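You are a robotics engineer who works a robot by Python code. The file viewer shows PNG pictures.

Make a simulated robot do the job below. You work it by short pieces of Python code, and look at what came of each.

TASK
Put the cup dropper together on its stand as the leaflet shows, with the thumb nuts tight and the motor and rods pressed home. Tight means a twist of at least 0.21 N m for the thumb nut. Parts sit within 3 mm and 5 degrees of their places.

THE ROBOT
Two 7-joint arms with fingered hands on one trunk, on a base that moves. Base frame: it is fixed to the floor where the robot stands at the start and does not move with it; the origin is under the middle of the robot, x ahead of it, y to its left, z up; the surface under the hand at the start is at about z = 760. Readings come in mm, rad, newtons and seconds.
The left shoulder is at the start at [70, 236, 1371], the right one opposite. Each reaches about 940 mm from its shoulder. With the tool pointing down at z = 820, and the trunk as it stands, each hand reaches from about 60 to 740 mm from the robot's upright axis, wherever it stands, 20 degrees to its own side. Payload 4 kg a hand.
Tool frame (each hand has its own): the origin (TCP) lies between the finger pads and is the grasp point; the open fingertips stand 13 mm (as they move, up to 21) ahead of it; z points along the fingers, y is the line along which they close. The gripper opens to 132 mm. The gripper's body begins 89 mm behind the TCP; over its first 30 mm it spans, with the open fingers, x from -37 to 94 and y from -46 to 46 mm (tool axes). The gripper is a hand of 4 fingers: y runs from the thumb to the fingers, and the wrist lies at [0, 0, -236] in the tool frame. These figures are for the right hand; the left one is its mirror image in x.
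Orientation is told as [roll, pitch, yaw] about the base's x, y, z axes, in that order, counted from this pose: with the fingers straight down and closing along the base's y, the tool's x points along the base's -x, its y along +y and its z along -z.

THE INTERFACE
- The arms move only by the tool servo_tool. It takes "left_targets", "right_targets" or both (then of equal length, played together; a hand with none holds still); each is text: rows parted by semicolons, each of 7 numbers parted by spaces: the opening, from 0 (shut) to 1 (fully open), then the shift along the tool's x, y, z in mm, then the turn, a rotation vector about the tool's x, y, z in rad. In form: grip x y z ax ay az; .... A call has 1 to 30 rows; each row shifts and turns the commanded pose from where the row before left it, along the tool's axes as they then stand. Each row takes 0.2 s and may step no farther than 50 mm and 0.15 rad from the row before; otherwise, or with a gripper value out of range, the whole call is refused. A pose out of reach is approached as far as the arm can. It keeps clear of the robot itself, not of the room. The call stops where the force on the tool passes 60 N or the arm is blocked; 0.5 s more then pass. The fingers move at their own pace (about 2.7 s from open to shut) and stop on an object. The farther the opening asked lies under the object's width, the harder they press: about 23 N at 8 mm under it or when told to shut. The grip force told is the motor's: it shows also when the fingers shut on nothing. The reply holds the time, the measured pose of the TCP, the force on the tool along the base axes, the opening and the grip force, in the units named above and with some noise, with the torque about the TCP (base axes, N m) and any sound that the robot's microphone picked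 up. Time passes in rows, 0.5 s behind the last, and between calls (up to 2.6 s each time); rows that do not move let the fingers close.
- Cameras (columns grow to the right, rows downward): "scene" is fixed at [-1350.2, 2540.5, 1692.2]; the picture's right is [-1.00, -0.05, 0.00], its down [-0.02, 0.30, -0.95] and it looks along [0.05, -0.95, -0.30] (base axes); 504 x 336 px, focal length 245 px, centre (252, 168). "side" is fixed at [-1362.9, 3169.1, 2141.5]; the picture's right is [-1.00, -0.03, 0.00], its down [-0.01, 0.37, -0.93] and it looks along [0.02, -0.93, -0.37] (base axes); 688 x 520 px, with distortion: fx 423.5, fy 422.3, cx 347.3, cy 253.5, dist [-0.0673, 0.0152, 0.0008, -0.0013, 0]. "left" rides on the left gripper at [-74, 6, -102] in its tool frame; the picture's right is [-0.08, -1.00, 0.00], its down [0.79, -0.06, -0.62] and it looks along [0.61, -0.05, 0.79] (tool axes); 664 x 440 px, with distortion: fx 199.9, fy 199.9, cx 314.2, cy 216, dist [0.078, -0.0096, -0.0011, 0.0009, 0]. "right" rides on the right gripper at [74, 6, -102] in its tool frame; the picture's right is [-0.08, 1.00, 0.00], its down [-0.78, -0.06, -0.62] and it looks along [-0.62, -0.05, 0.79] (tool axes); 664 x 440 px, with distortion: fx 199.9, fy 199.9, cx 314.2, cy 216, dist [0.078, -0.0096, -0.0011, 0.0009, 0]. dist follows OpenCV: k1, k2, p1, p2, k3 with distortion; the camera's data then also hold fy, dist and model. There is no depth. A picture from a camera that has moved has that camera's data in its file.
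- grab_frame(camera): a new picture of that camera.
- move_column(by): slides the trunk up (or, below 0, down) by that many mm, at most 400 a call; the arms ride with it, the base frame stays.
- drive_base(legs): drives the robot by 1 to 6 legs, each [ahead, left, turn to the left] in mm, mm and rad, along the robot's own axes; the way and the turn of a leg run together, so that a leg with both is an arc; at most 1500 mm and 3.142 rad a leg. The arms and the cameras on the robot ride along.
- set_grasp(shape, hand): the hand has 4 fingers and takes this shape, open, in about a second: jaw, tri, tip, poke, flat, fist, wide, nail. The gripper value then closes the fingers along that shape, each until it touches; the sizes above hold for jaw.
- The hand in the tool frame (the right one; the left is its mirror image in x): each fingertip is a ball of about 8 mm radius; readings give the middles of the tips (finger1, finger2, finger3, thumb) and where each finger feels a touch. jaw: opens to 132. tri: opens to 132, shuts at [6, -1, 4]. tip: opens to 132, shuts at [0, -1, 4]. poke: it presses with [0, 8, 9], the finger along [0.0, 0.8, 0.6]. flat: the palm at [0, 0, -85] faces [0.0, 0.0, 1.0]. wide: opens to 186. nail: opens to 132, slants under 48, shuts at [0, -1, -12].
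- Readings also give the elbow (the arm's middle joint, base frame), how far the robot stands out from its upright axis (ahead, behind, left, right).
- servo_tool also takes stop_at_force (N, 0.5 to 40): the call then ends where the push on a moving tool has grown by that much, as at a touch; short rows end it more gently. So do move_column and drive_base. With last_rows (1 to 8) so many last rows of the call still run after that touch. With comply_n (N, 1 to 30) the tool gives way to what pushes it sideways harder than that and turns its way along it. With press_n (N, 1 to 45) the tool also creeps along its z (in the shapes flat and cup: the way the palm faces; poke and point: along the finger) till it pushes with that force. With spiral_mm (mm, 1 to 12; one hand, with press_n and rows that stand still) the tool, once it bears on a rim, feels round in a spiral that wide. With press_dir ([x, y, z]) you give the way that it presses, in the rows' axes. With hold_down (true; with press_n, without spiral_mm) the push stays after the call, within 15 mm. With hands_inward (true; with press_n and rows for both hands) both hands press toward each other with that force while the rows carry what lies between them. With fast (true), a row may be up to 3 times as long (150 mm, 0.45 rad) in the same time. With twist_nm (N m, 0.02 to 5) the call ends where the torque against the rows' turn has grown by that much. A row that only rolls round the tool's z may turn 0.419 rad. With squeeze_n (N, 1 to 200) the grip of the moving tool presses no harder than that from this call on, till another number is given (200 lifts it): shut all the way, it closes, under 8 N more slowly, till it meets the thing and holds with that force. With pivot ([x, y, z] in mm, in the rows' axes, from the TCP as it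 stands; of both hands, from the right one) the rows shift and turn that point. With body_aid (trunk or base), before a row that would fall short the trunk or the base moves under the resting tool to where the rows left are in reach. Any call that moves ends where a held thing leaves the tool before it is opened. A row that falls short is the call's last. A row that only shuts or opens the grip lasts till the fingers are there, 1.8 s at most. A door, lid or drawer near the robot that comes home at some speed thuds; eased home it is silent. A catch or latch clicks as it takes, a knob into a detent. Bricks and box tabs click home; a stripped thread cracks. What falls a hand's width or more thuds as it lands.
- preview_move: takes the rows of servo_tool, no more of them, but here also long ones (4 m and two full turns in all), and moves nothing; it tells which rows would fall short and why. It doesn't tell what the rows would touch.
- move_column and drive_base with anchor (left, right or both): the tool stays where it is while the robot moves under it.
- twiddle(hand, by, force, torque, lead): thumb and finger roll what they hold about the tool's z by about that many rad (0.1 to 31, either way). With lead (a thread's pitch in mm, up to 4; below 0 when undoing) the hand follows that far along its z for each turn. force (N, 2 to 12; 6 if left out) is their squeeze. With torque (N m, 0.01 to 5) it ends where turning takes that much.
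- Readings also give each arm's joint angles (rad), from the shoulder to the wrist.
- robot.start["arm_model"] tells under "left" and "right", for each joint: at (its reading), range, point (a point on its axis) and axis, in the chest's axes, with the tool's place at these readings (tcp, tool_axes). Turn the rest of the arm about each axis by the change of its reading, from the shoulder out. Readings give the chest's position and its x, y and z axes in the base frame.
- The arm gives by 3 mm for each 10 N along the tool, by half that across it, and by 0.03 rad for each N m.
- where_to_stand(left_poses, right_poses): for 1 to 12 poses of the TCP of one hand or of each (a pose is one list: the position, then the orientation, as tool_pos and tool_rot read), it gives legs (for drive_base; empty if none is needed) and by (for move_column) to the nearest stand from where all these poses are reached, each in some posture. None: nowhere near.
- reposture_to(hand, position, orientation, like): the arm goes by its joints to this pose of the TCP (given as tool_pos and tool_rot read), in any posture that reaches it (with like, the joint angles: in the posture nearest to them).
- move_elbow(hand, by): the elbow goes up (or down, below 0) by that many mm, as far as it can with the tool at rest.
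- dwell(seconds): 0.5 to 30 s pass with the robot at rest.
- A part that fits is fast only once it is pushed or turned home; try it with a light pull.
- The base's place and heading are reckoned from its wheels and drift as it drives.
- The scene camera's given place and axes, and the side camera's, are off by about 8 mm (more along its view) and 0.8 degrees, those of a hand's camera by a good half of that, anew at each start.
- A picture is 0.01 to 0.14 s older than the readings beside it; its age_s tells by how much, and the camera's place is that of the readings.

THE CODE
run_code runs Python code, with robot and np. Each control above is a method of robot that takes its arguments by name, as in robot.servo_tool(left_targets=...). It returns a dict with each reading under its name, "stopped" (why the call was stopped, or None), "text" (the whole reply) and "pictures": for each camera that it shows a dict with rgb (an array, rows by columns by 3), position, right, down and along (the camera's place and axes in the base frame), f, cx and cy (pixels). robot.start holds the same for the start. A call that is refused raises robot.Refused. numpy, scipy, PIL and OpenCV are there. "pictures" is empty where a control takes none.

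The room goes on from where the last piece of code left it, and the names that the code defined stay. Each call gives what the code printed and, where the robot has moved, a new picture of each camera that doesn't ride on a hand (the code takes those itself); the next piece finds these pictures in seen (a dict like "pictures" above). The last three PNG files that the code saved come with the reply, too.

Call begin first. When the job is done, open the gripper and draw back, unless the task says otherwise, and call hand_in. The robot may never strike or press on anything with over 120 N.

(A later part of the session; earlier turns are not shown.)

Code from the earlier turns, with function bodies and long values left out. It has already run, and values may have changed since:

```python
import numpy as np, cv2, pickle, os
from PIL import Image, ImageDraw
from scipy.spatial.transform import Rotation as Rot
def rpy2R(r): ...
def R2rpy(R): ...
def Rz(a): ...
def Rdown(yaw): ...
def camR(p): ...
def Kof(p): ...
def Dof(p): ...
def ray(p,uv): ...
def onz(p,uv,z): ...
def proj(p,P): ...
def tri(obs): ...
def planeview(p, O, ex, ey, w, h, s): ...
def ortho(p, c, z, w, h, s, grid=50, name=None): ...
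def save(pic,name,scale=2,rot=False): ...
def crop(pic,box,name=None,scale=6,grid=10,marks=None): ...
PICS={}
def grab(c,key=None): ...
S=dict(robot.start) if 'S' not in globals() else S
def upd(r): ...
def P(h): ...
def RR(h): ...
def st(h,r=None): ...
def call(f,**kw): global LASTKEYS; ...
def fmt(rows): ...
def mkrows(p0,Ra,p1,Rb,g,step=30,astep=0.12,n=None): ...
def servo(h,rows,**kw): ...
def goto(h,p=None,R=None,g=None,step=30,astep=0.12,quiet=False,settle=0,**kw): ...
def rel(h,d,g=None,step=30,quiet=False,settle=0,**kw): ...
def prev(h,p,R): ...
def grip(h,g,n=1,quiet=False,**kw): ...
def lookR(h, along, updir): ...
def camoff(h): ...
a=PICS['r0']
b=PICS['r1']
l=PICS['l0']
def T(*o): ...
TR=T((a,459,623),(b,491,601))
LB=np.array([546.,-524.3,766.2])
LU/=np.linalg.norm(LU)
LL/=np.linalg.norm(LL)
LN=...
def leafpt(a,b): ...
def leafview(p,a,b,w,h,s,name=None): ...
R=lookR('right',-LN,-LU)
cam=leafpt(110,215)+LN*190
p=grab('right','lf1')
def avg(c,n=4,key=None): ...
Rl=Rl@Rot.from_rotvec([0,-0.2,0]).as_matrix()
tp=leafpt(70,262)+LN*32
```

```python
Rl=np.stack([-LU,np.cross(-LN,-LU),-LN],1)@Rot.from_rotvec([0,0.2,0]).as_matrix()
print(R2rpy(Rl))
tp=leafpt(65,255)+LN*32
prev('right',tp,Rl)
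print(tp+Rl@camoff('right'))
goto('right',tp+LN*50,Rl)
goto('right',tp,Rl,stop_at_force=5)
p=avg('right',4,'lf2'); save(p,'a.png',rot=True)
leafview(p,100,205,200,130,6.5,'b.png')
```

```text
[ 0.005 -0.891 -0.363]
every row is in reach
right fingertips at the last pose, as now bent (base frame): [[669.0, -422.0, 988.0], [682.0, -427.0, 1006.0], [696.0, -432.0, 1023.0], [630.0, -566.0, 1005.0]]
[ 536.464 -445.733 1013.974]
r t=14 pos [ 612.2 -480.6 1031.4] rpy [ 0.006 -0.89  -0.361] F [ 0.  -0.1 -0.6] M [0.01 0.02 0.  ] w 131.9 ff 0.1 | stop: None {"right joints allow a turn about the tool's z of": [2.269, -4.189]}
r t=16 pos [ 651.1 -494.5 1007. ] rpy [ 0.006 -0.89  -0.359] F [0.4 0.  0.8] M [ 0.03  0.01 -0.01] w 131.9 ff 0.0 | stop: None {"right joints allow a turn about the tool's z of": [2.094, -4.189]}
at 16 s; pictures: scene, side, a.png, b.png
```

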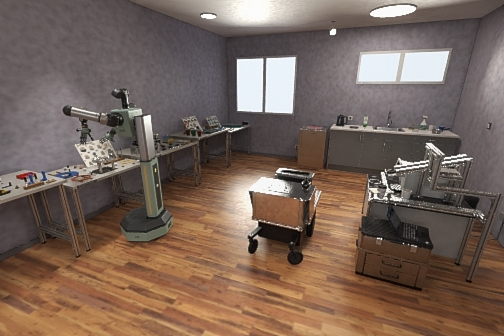

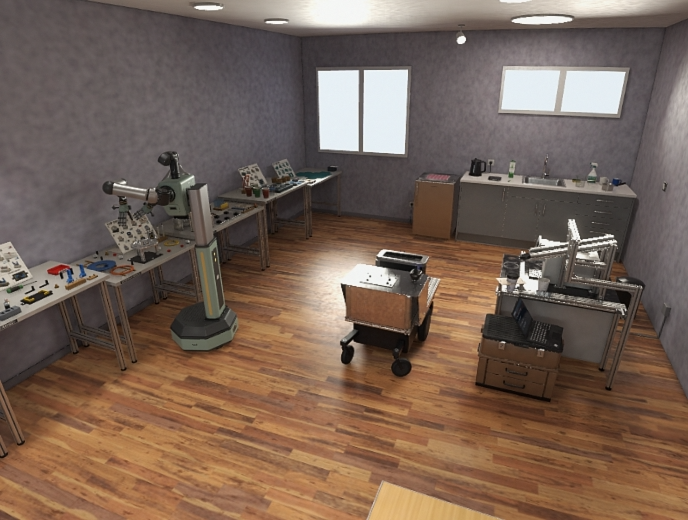

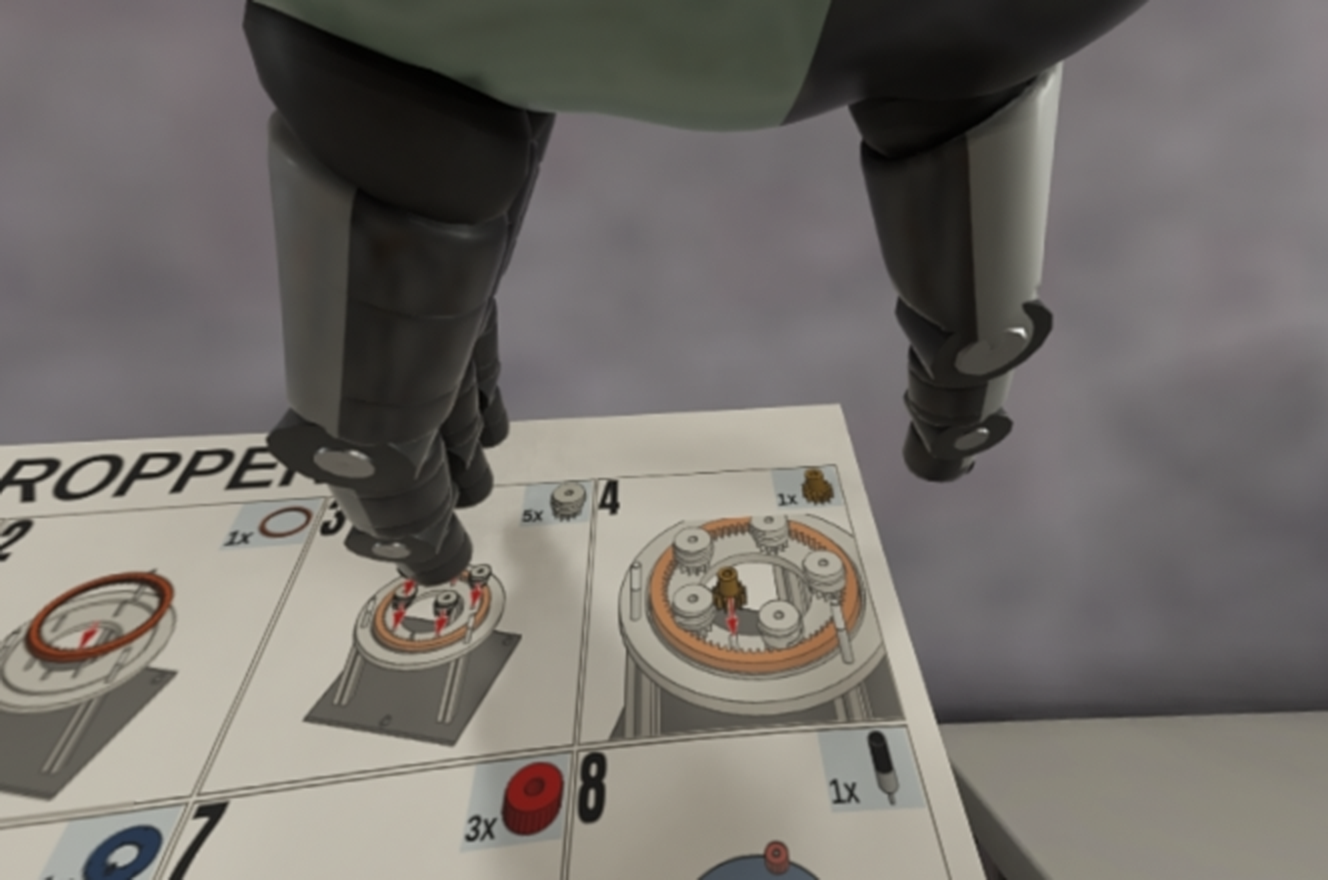

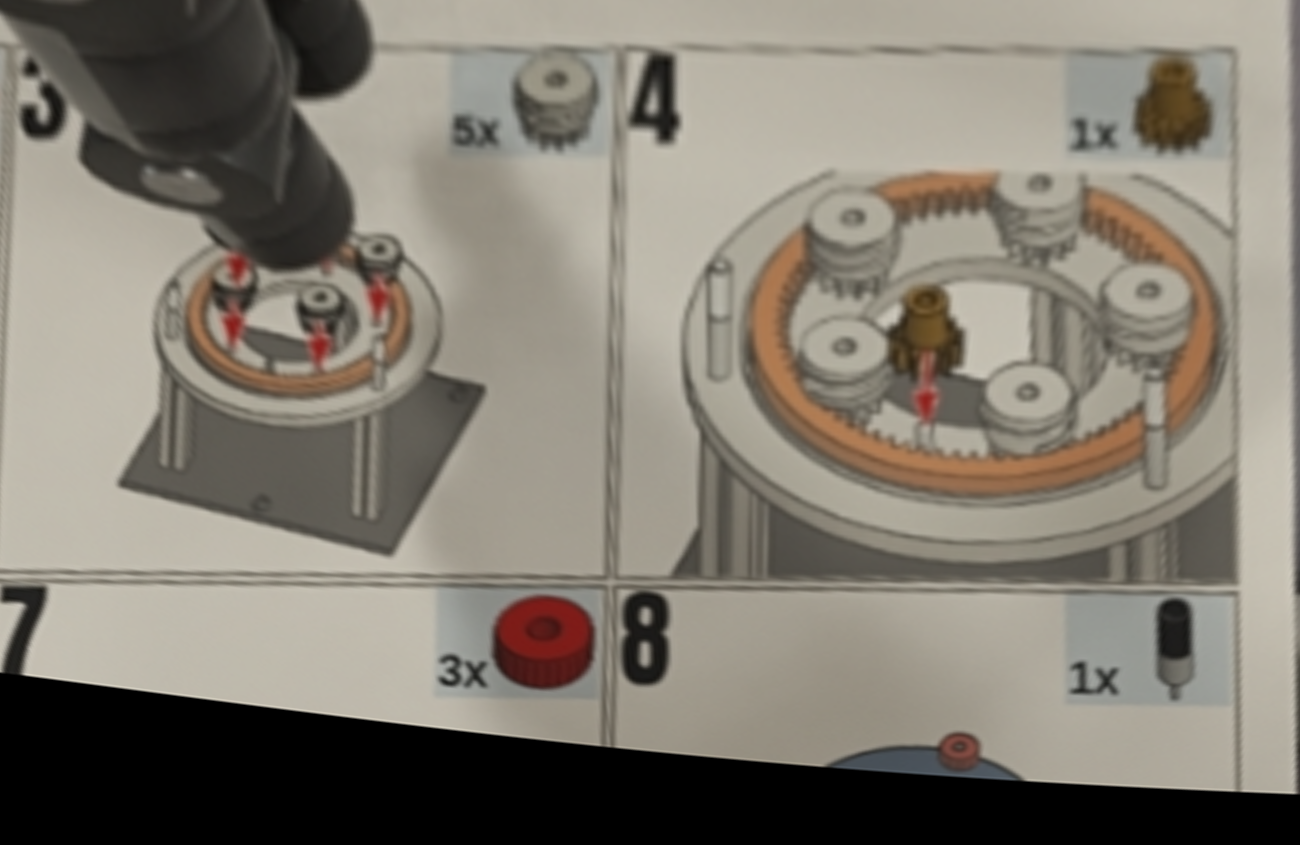

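```python
rel('right',LN*15)
tp=leafpt(300,230)+LN*42
prev('right',tp,Rl)
goto('right',leafpt(300,255)+LN*47,Rl,stop_at_force=5)
p=avg('right',4,'lf3'); 
leafview(p,310,205,220,130,6,'a.png')
goto('right',leafpt(320,190)+LN*45,Rl,stop_at_force=5)
p=avg('right',4,'lf4'); 
leafview(p,310,130,220,130,6,'b.png')
save(p,'c.png',rot=True)
```

```text
r t=17 pos [ 639.3 -487.4 1013.7] rpy [ 0.006 -0.89  -0.359] F [-0.2 -0.1 -0.3] M [0.03 0.03 0.02] w 131.9 ff 0.0 | stop: None {"right joints allow a turn about the tool's z of": [2.094, -4.189]}
right hand would fall short: row 2, 3, 4 (row 2: joint 1, 2 at its end (1 is at the shoulder); short by 7.0 mm and 0.0 rad; another posture of the arm reaches the last pose; with body_aid the robot looks for a place from which the rows are in reach)
right fingertips at the last pose, as now bent (base frame): [[733.0, -198.0, 971.0], [747.0, -203.0, 989.0], [760.0, -208.0, 1007.0], [693.0, -342.0, 989.0]]
r t=22 pos [ 684.9 -372.7 1015.1] rpy [ 0.007 -0.889 -0.368] F [0.4 0.3 0.2] M [-0.01  0.02 -0.02] w 131.9 ff 0.1 | stop: None {"right joints allow a turn about the tool's z of": [1.571, -4.363], 'right hand out of reach, approached as far as the arm can': 'row 5 (row 5: joint 1, 2 at its end (1 is at the shoulder); short by 20.0 mm and 0.0 rad)'}
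r t=23 pos [ 683.8 -370.6 1016.5] rpy [ 0.007 -0.889 -0.37 ] F [-0.2 -0.9 -0.8] M [0.02 0.04 0.  ] w 131.9 ff 0.0 | stop: None {"right joints allow a turn about the tool's z of": [1.571, -4.363], 'right hand out of reach, approached as far as the arm can': 'row 1 (row 1: joint 1, 2 at its end (1 is at the shoulder); short by 27.0 mm and 0.0 rad)'}
at 23 s; pictures: scene, side, a.png, b.png, c.png
```

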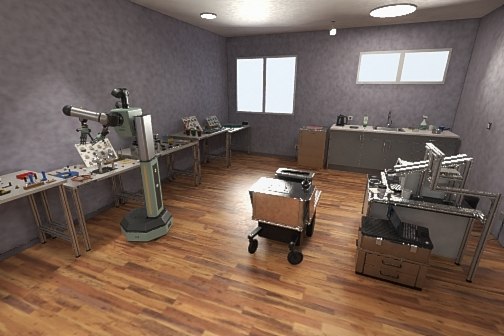

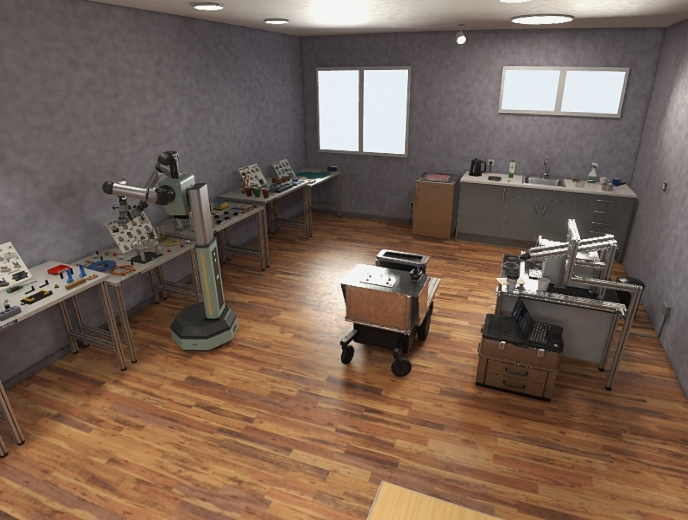

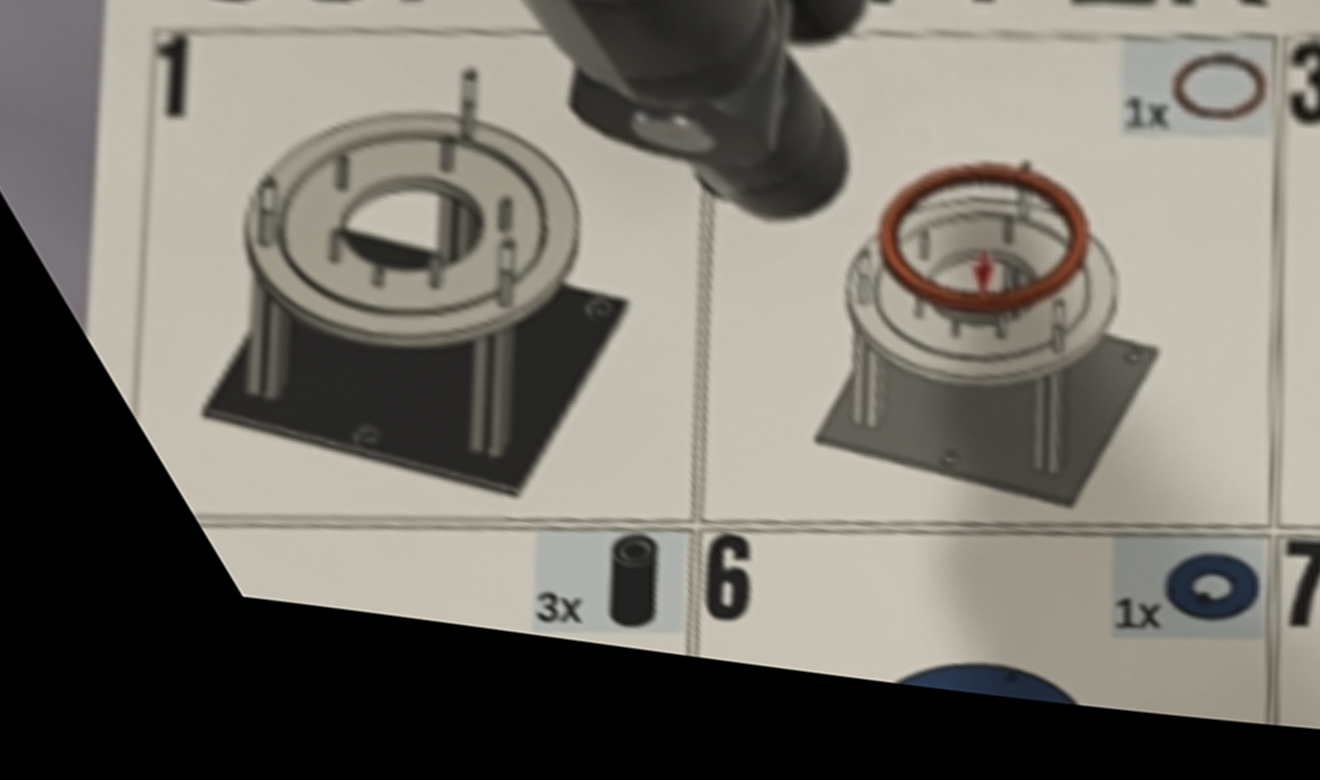

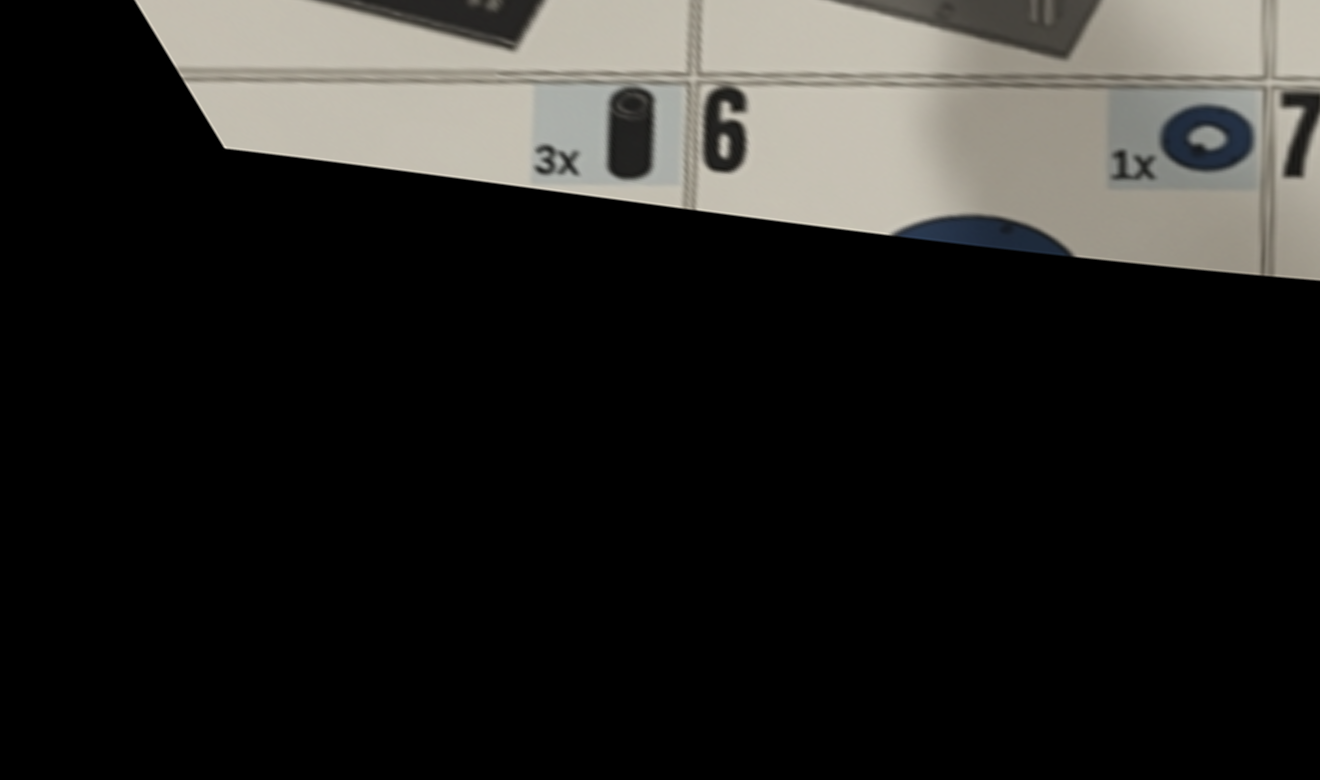

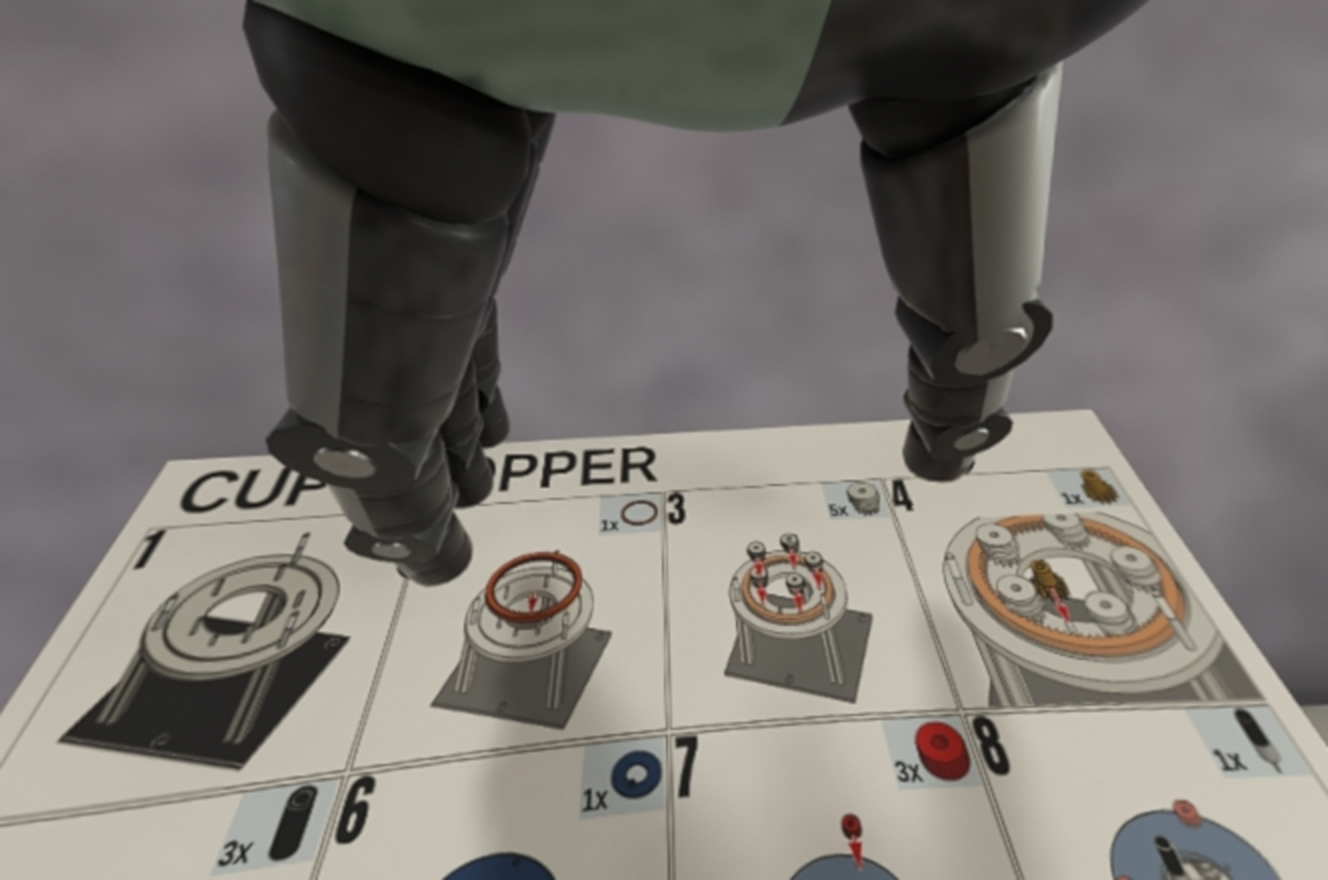

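```python
print(S['right_joint angles'],S['right_elbow'])
goto('right',P('right')+np.array([-40,0,10]),rpy2R([0,-0.15,-0.36]))
goto('right',leafpt(250,175)+LN*70,rpy2R([0,-0.15,-0.36]),stop_at_force=5)
p=avg('right',4,'lf5'); 
leafview(p,310,90,220,180,6,'a.png')
leafview(p,110,90,220,180,6,'b.png')
save(p,'c.png',rot=True)
```

```text
[-1.162, 2.548, 0.417, 1.784, -0.475, -0.719, 1.389] [352.3, -417.2, 1460.1]
r t=24 pos [ 645.4 -370.4 1025.4] rpy [ 0.01  -0.15  -0.353] F [-0.7  0.2 -0.6] M [-0.01 -0.02  0.  ] w 131.9 ff 0.1 | stop: None {"right joints allow a turn about the tool's z of": [1.745, -4.189]}
r t=26 pos [ 645.5 -359.1 1015.5] rpy [ 0.01  -0.15  -0.355] F [-0.2 -0.4  0.7] M [ 0.   -0.01  0.  ] w 131.9 ff 0.0 | stop: None {"right joints allow a turn about the tool's z of": [1.745, -4.189], 'right hand out of reach, approached as far as the arm can': 'row 1 (row 1: joint 1, 2 at its end (1 is at the shoulder); short by 9.0 mm and 0.0 rad)'}
at 26 s; pictures: scene, side, a.png, b.png, c.png
```

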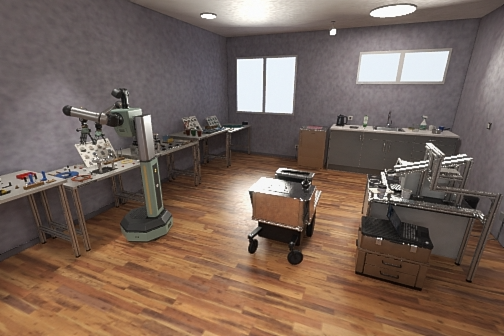

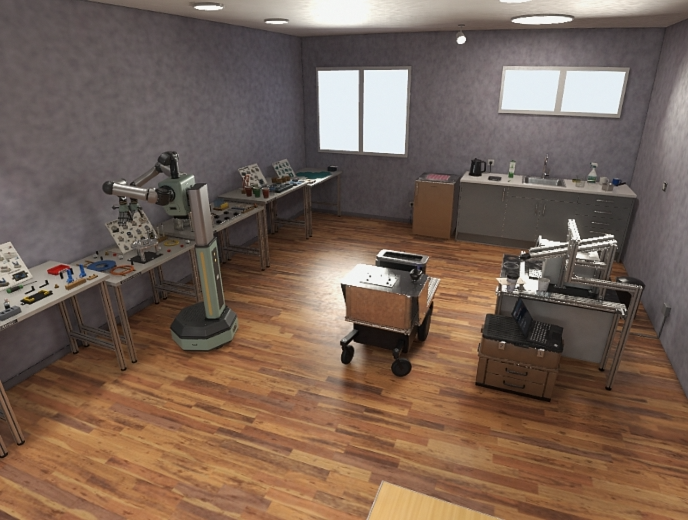

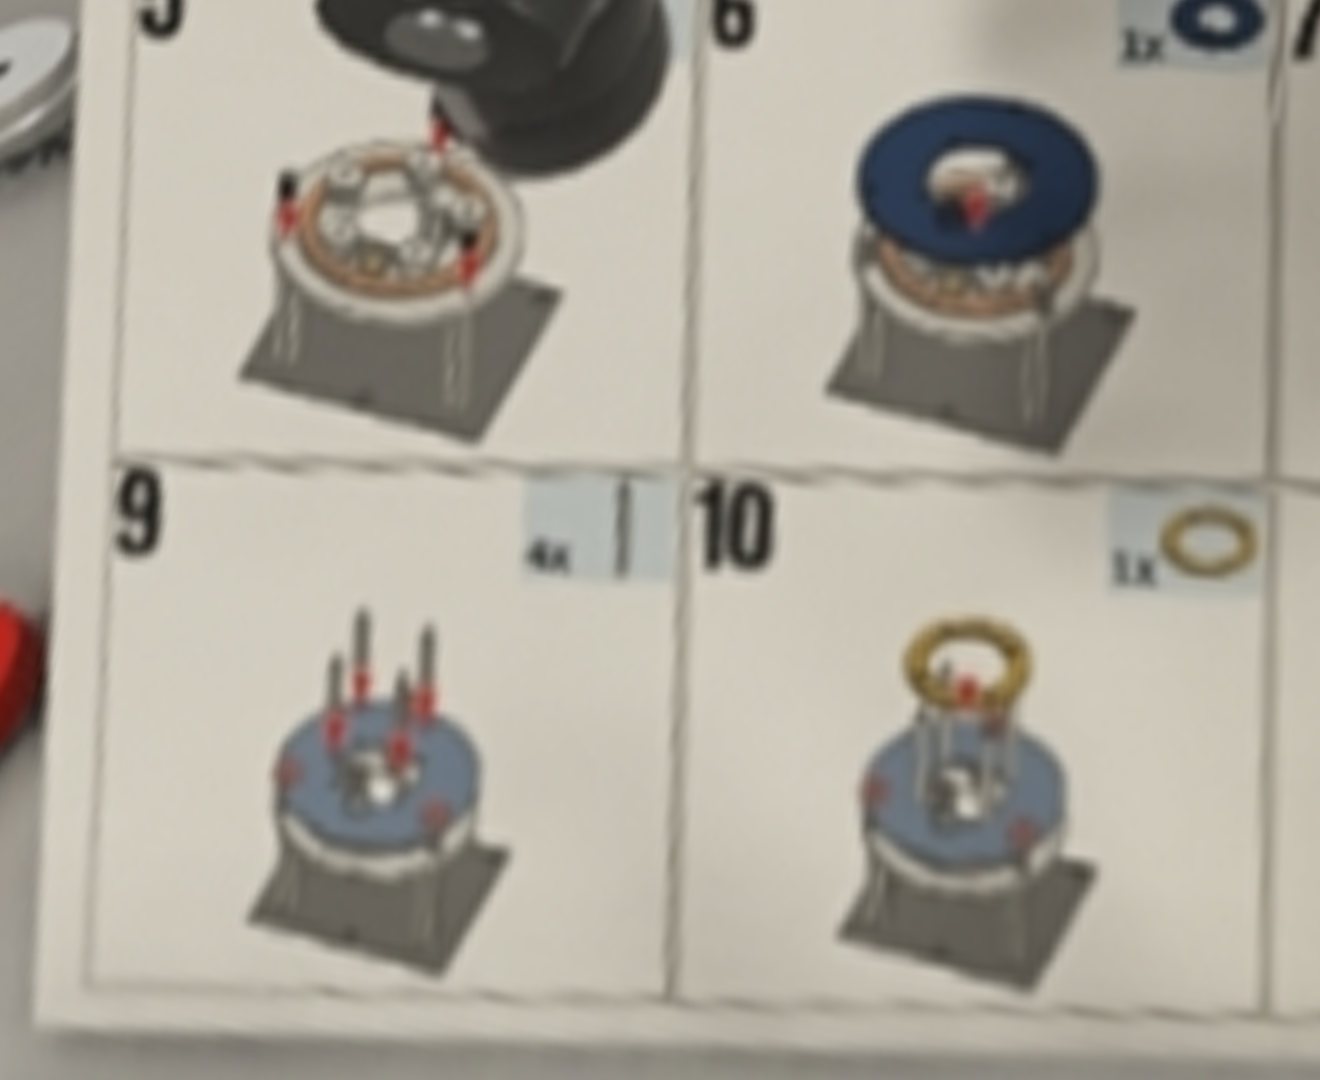

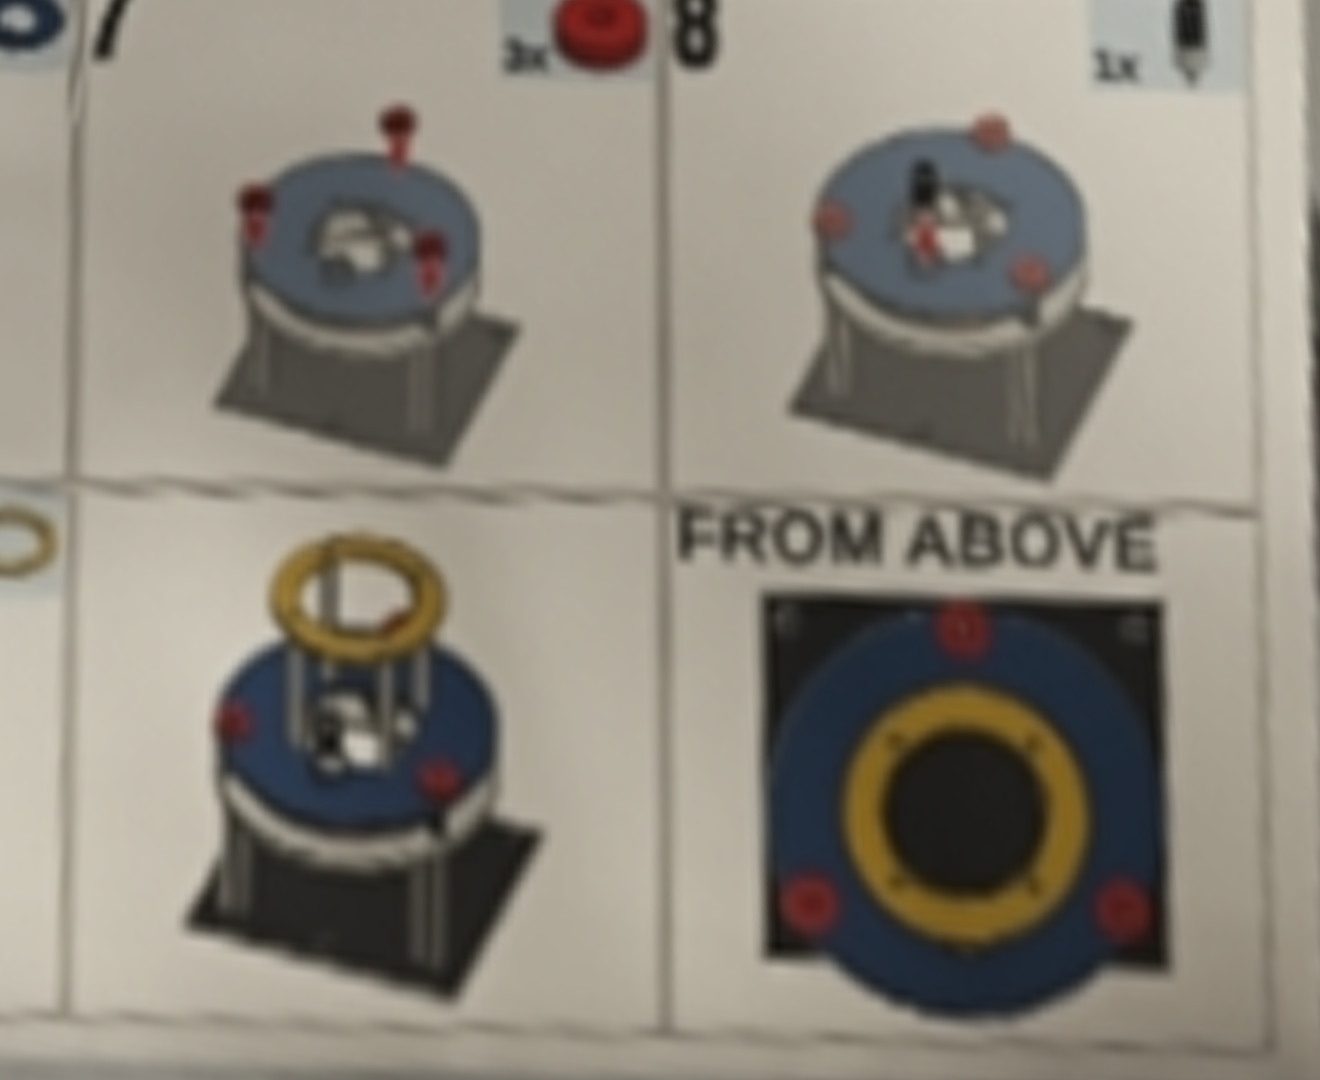

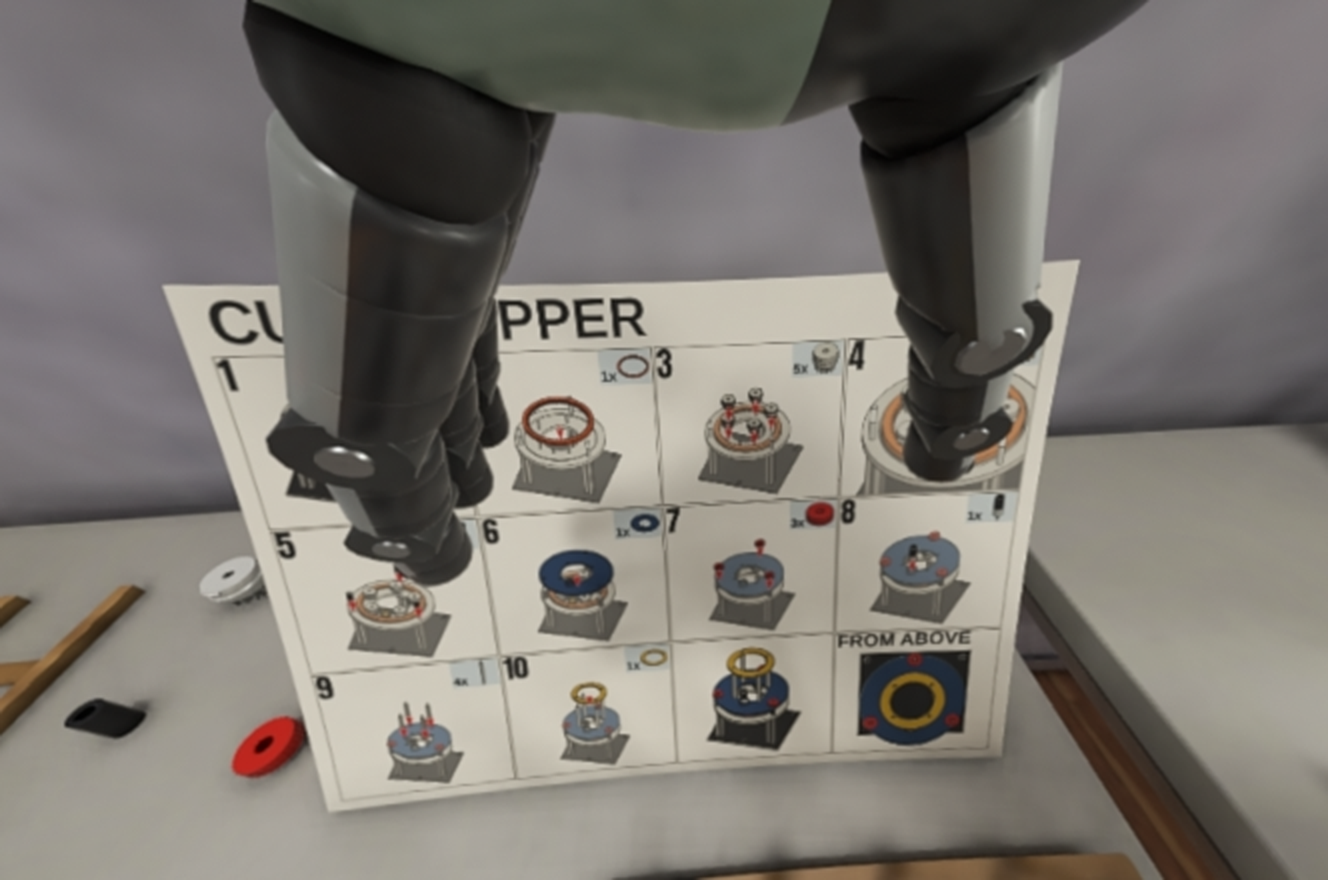

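```python
lib3=r'''
from scipy.optimize import least_squares
AM=robot.start['arm_model']
def fk(h,q,chest=None,full=False):
    m=AM[h]; R=np.eye(3); t=np.zeros(3); pts=[]
    for i in range(7):
        a=np.array(m['axis'][i]); a=a/np.linalg.norm(a); p=np.array(m['point'][i])
        pts.append(R@p+t)
        Ri=Rot.from_rotvec(a*(q[i]-m['at'][i])).as_matrix()
        t=t+R@(p-Ri@p); R=R@Ri
    C=np.array(S['chest axes']).T; c=np.array(S['chest position']) if chest is None else np.array(chest)
    pos=C@(R@np.array(m['tcp'])+t)+c; Rt=C@R@np.array(m['tool_axes']).T
    if full: return pos,Rt,[C@p+c for p in pts]
    return pos,Rt
def ik(h,p,R,q0,chest=None,wm=3.):
    rg=np.array(AM[h]['range']); mid=rg.mean(1); hw=(rg[:,1]-rg[:,0])/2
    def f(q):
        pp,Rt=fk(h,q,chest)
        return np.r_[pp-p,300*Rot.from_matrix(R.T@Rt).as_rotvec(),wm*((q-mid)/hw)**3]
    s=least_squares(f,np.clip(q0,rg[:,0]+.01,rg[:,1]-.01),bounds=(rg[:,0],rg[:,1]))
    return s.x,np.linalg.norm(s.fun[:6]),np.min(np.minimum(s.x-rg[:,0],rg[:,1]-s.x))
def iks(h,p,R,n=12,chest=None):
    rg=np.array(AM[h]['range']); rng=np.random.default_rng(0); out=[]
    for i in range(n):
        q,e,m=ik(h,np.array(p,float),R,rng.uniform(rg[:,0],rg[:,1]),chest)
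        if e<3 and not any(np.linalg.norm(q-o[0])<.3 for o in out): out.append((q,m))
    for q,m in sorted(out,key=lambda o:-o[1]): print('  ',q,'margin %.2f'%m,'elbow',fk(h,q,chest,True)[2][3].round())
    return out
'''
open('lib3.py','w').write(lib3); exec(lib3)
goto('right',[420,-350,1120],Rdown(-0.35))
for h in ['left','right']:
    print(fk(h,S[h+'_joint angles'])[0],P(h),S[h+'_joint angles'])
for cz in [1370,1450]:
  for h,p,y in [('right',[430,-60,900],0),('right',[220,-380,780],0),('right',[580,-200,780],0),('left',[430,-50,900],0),('left',[800,0,780],0),('left',[500,250,780],0)]:
    print(cz,h,p); iks(h,p,Rdown(y),8,chest=[4,-1,cz])
```

```text
r t=28 pos [ 418.2 -348.2 1118.1] rpy [-0.006 -0.003 -0.35 ] F [-0.6  0.8 -0.4] M [-0.01  0.03  0.  ] w 131.9 ff 0.1 | stop: None {"right joints allow a turn about the tool's z of": [1.571, -4.363]}
[ 478.213   61.282 1123.638] [ 481.3   59.2 1121.4] [1.873, 0.367, -1.745, 1.847, -1.433, 0.251, -1.669]
[ 414.362 -347.644 1121.308] [ 418.2 -348.2 1118.1] [-0.565, 2.159, 0.506, 2.206, -1.164, 0.3, 1.358]
1370 right [430, -60, 900]
   [ 1.538  0.294 -2.053  1.815 -1.098 -0.145  1.495] margin 0.37 elbow [ 410. -309. 1345.]
1370 right [220, -380, 780]
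   [ 0.108  1.371 -1.102  2.059 -0.704 -0.594  0.337] margin 0.45 elbow [  94. -570. 1276.]
   [ 2.899  1.83   2.456  2.054 -0.785 -0.622  0.282] margin 0.07 elbow [  67. -565. 1259.]
   [-0.404 -0.355  0.682  2.082  0.039 -1.55  -2.365] margin 0.05 elbow [ -38. -132. 1055.]
1370 right [580, -200, 780]
   [ 0.459  0.066 -0.037  1.047 -0.862 -1.471 -0.707] margin 0.47 elbow [ 252. -257. 1074.]
   [ 1.153  0.378 -1.75   0.965 -1.077 -0.134  0.588] margin 0.39 elbow [ 373. -334. 1230.]
1370 left [430, -50, 900]
   [ 1.523 -0.018 -2.03   1.58  -1.112 -0.051 -1.545] margin 0.35 elbow [ 416.  202. 1340.]
   [ 0.297 -0.061 -0.869  1.664  0.525 -1.951  1.933] margin 0.06 elbow [ 190.  191. 1046.]
1370 left [800, 0, 780]
1370 left [500, 250, 780]
   [ 1.202  0.641 -1.907  1.404 -0.973 -0.201 -2.389] margin 0.49 elbow [ 342.  420. 1254.]
   [ 0.138  0.015 -0.083  1.48   0.519 -1.624  1.133] margin 0.38 elbow [ 149.  239. 1031.]
   [ 1.497 -0.398  2.486  1.467  0.625  0.016 -1.111] margin 0.00 elbow [ 395.  119. 1321.]
1450 right [430, -60, 900]
   [ 1.283  0.297 -1.968  1.617 -1.099 -0.295  1.304] margin 0.37 elbow [ 393. -309. 1342.]
1450 right [220, -380, 780]
   [ 0.05   1.19  -1.111  1.802 -0.576 -0.578  0.155] margin 0.71 elbow [  92. -547. 1296.]
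   [ 2.923  2.025  2.395  1.794 -0.66  -0.625  0.046] margin 0.04 elbow [  55. -538. 1278.]
1450 right [580, -200, 780]
   [ 0.598  0.149 -0.39   0.66  -0.745 -1.066 -0.638] margin 0.55 elbow [ 288. -275. 1181.]
1450 left [430, -50, 900]
   [ 1.273 -0.017 -1.97   1.368 -1.128 -0.215 -1.745] margin 0.34 elbow [ 398.  202. 1337.]
   [ 0.216 -0.108 -0.826  1.472  0.601 -1.724  1.803] margin 0.28 elbow [ 164.  176. 1120.]
1450 left [800, 0, 780]
1450 left [500, 250, 780]
   [ 1.058  0.516 -1.933  1.129 -0.831 -0.158 -2.504] margin 0.50 elbow [ 340.  382. 1285.]
   [ 0.158  0.054  0.022  1.228 -0.268 -1.381  1.804] margin 0.46 elbow [ 156.  256. 1113.]
   [ 1.198 -0.393  2.25   1.164  0.691 -0.035 -0.881] margin 0.01 elbow [ 370.  126. 1312.]
at 28 s; pictures: scene, side
```

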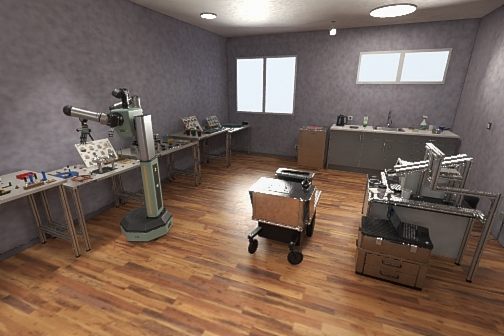

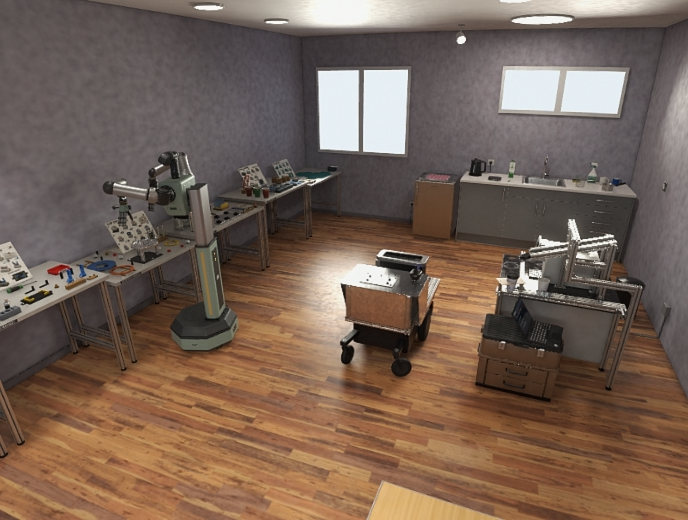

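```python
tp=np.array([400,-340,1100.]); R=Rdown(0)
q,e,m=ik('right',tp,R,np.array([1.5,1.0,-1.7,2.1,-1.3,0,1.0])); print(q,e,m)
goto('right',[400,-350,1130],R)
try:
    r=call('reposture_to',hand='right',position=list(tp),orientation=[0,0,0],like=list(q)); st('right'); print(S['right_joint angles'],S['right_elbow'])
except robot.Refused as ex: print(ex)
prev('left',[620,140,1100],Rdown(0))
r=goto('left',[620,140,1100],Rdown(0))
p=avg('left',2,'l1'); save(p,'a.png')
```

```text
[ 2.251  1.16  -2.237  2.238 -1.39   0.182  1.007] 0.05651601213670502 0.07597282717031861
r t=29 pos [ 399.7 -351.1 1132.4] rpy [ 0.     0.001 -0.002] F [ 0.4 -0.1 -1. ] M [ 0.01 -0.06  0.  ] w 131.9 ff 0.1 | stop: None {"right joints allow a turn about the tool's z of": [1.92, -4.014]}
r t=35 pos [ 400.6 -340.9 1100.2] rpy [ 0.004 -0.002 -0.003] F [ 0.2  0.3 -0.2] M [0.   0.01 0.  ] w 131.9 ff 0.1 | stop: None 
[2.276, 1.162, -2.264, 2.257, -1.379, 0.18, 1.021] [206.3, -545.2, 1463.0]
every row is in reach
left fingertips at the last pose, as now bent (base frame): [[642.0, 215.0, 1095.0], [619.0, 215.0, 1095.0], [596.0, 215.0, 1095.0], [619.0, 65.0, 1097.0]]
l t=38 pos [ 618.8  141.2 1101.7] rpy [ 0.003  0.    -0.001] F [-0.9 -0.5  0.4] M [-0.04 -0.02 -0.01] w 132.0 ff 0.0 | stop: None {"left joints allow a turn about the tool's z of": [1.047, -5.236]}
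at 38 s; pictures: scene, side, a.png
```

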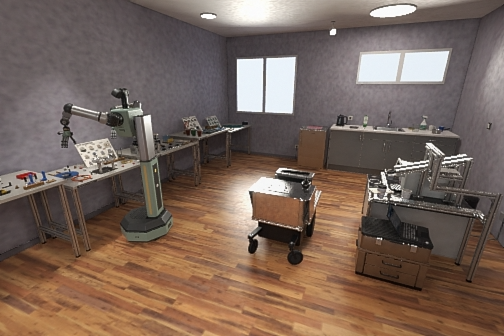

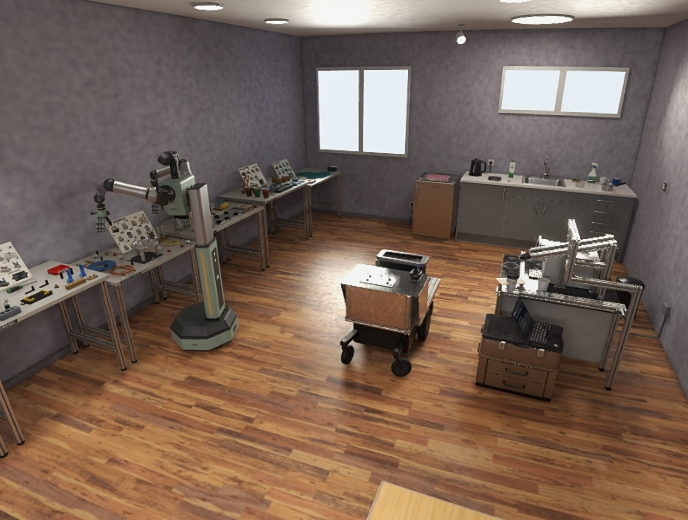

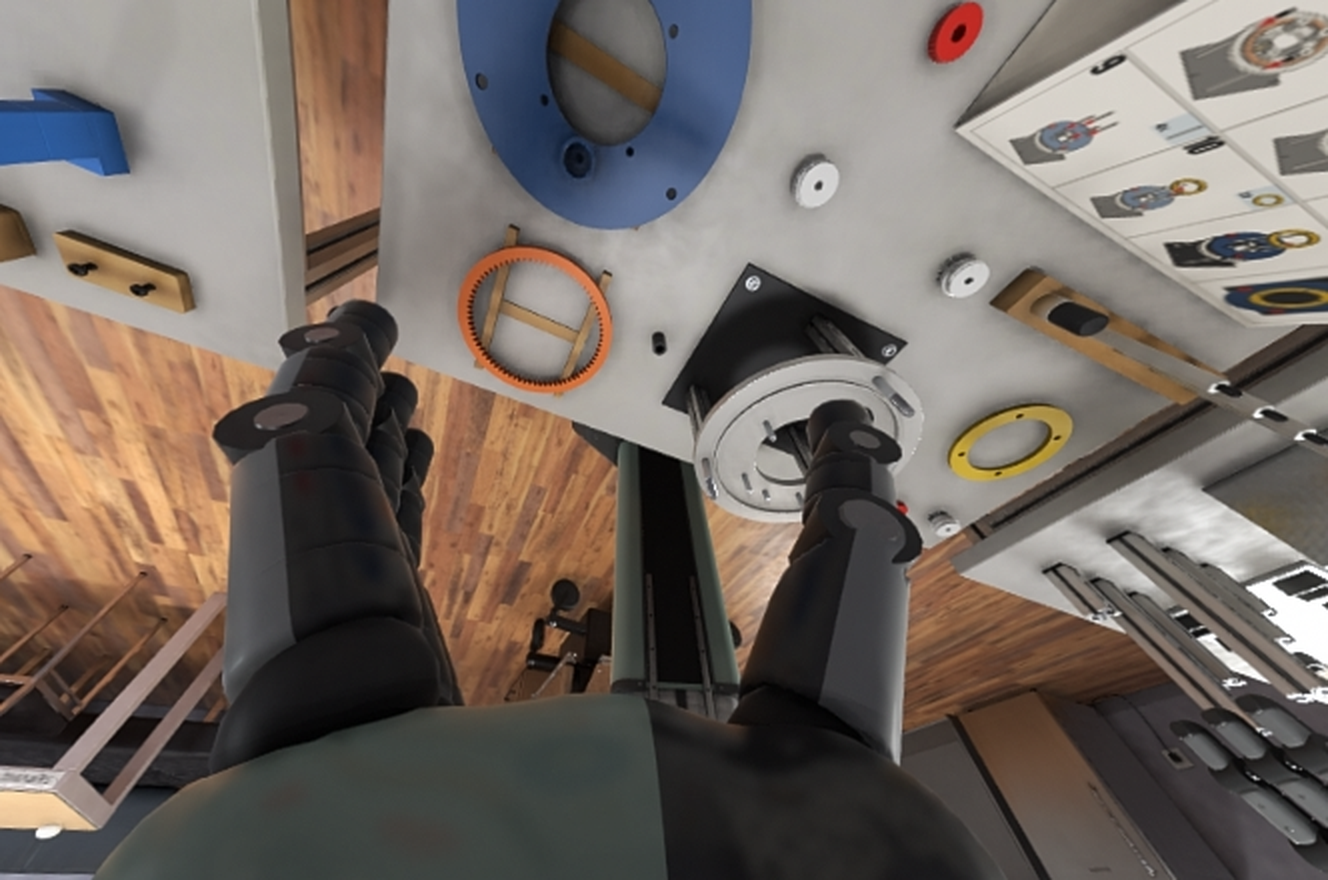

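```python
def turnto(h,yaw,p=None,**kw):
    # go to tool-down pose with unwrapped yaw (tracked in YAW)
    y0=YAW[h]; p0=P(h); p=p0 if p is None else np.array(p,float)
    n=int(np.ceil(abs(yaw-y0)/2.0))
    for i in range(1,n+1):
        r=goto(h,p0+(p-p0)*i/n,Rdown(y0+(yaw-y0)*i/n),astep=0.145,**kw)
    if n==0: r=goto(h,p,Rdown(yaw),**kw)
    YAW[h]=yaw
    return r
YAW={'left':0.,'right':0.}
turnto('left',2.7,[660,60,1050])
p=avg('left',2,'l2'); save(p,'a.png')
ortho(p,[750,50],760,700,500,1.9,name='b.png')
print(S['left_joint angles'])
```

```text
l t=40 pos [ 638.7   99.4 1075.4] rpy [-0.001  0.002  1.352] F [-0.1 -0.2 -0.2] M [-0.02  0.02 -0.04] w 132.0 ff 0.0 | stop: None {"left joints allow a turn about the tool's z of": [2.443, -3.84]}
l t=43 pos [ 660.5   62.4 1050.3] rpy [-0.003  0.001  2.701] F [-0.8  0.1 -0.5] M [-0.03  0.01  0.03] w 132.0 ff 0.0 | stop: None {"left joints allow a turn about the tool's z of": [3.84, -2.618]}
[1.737, 0.03, -2.033, 0.908, -1.3, 0.405, 0.452]
at 43 s; pictures: scene, side, a.png, b.png
```

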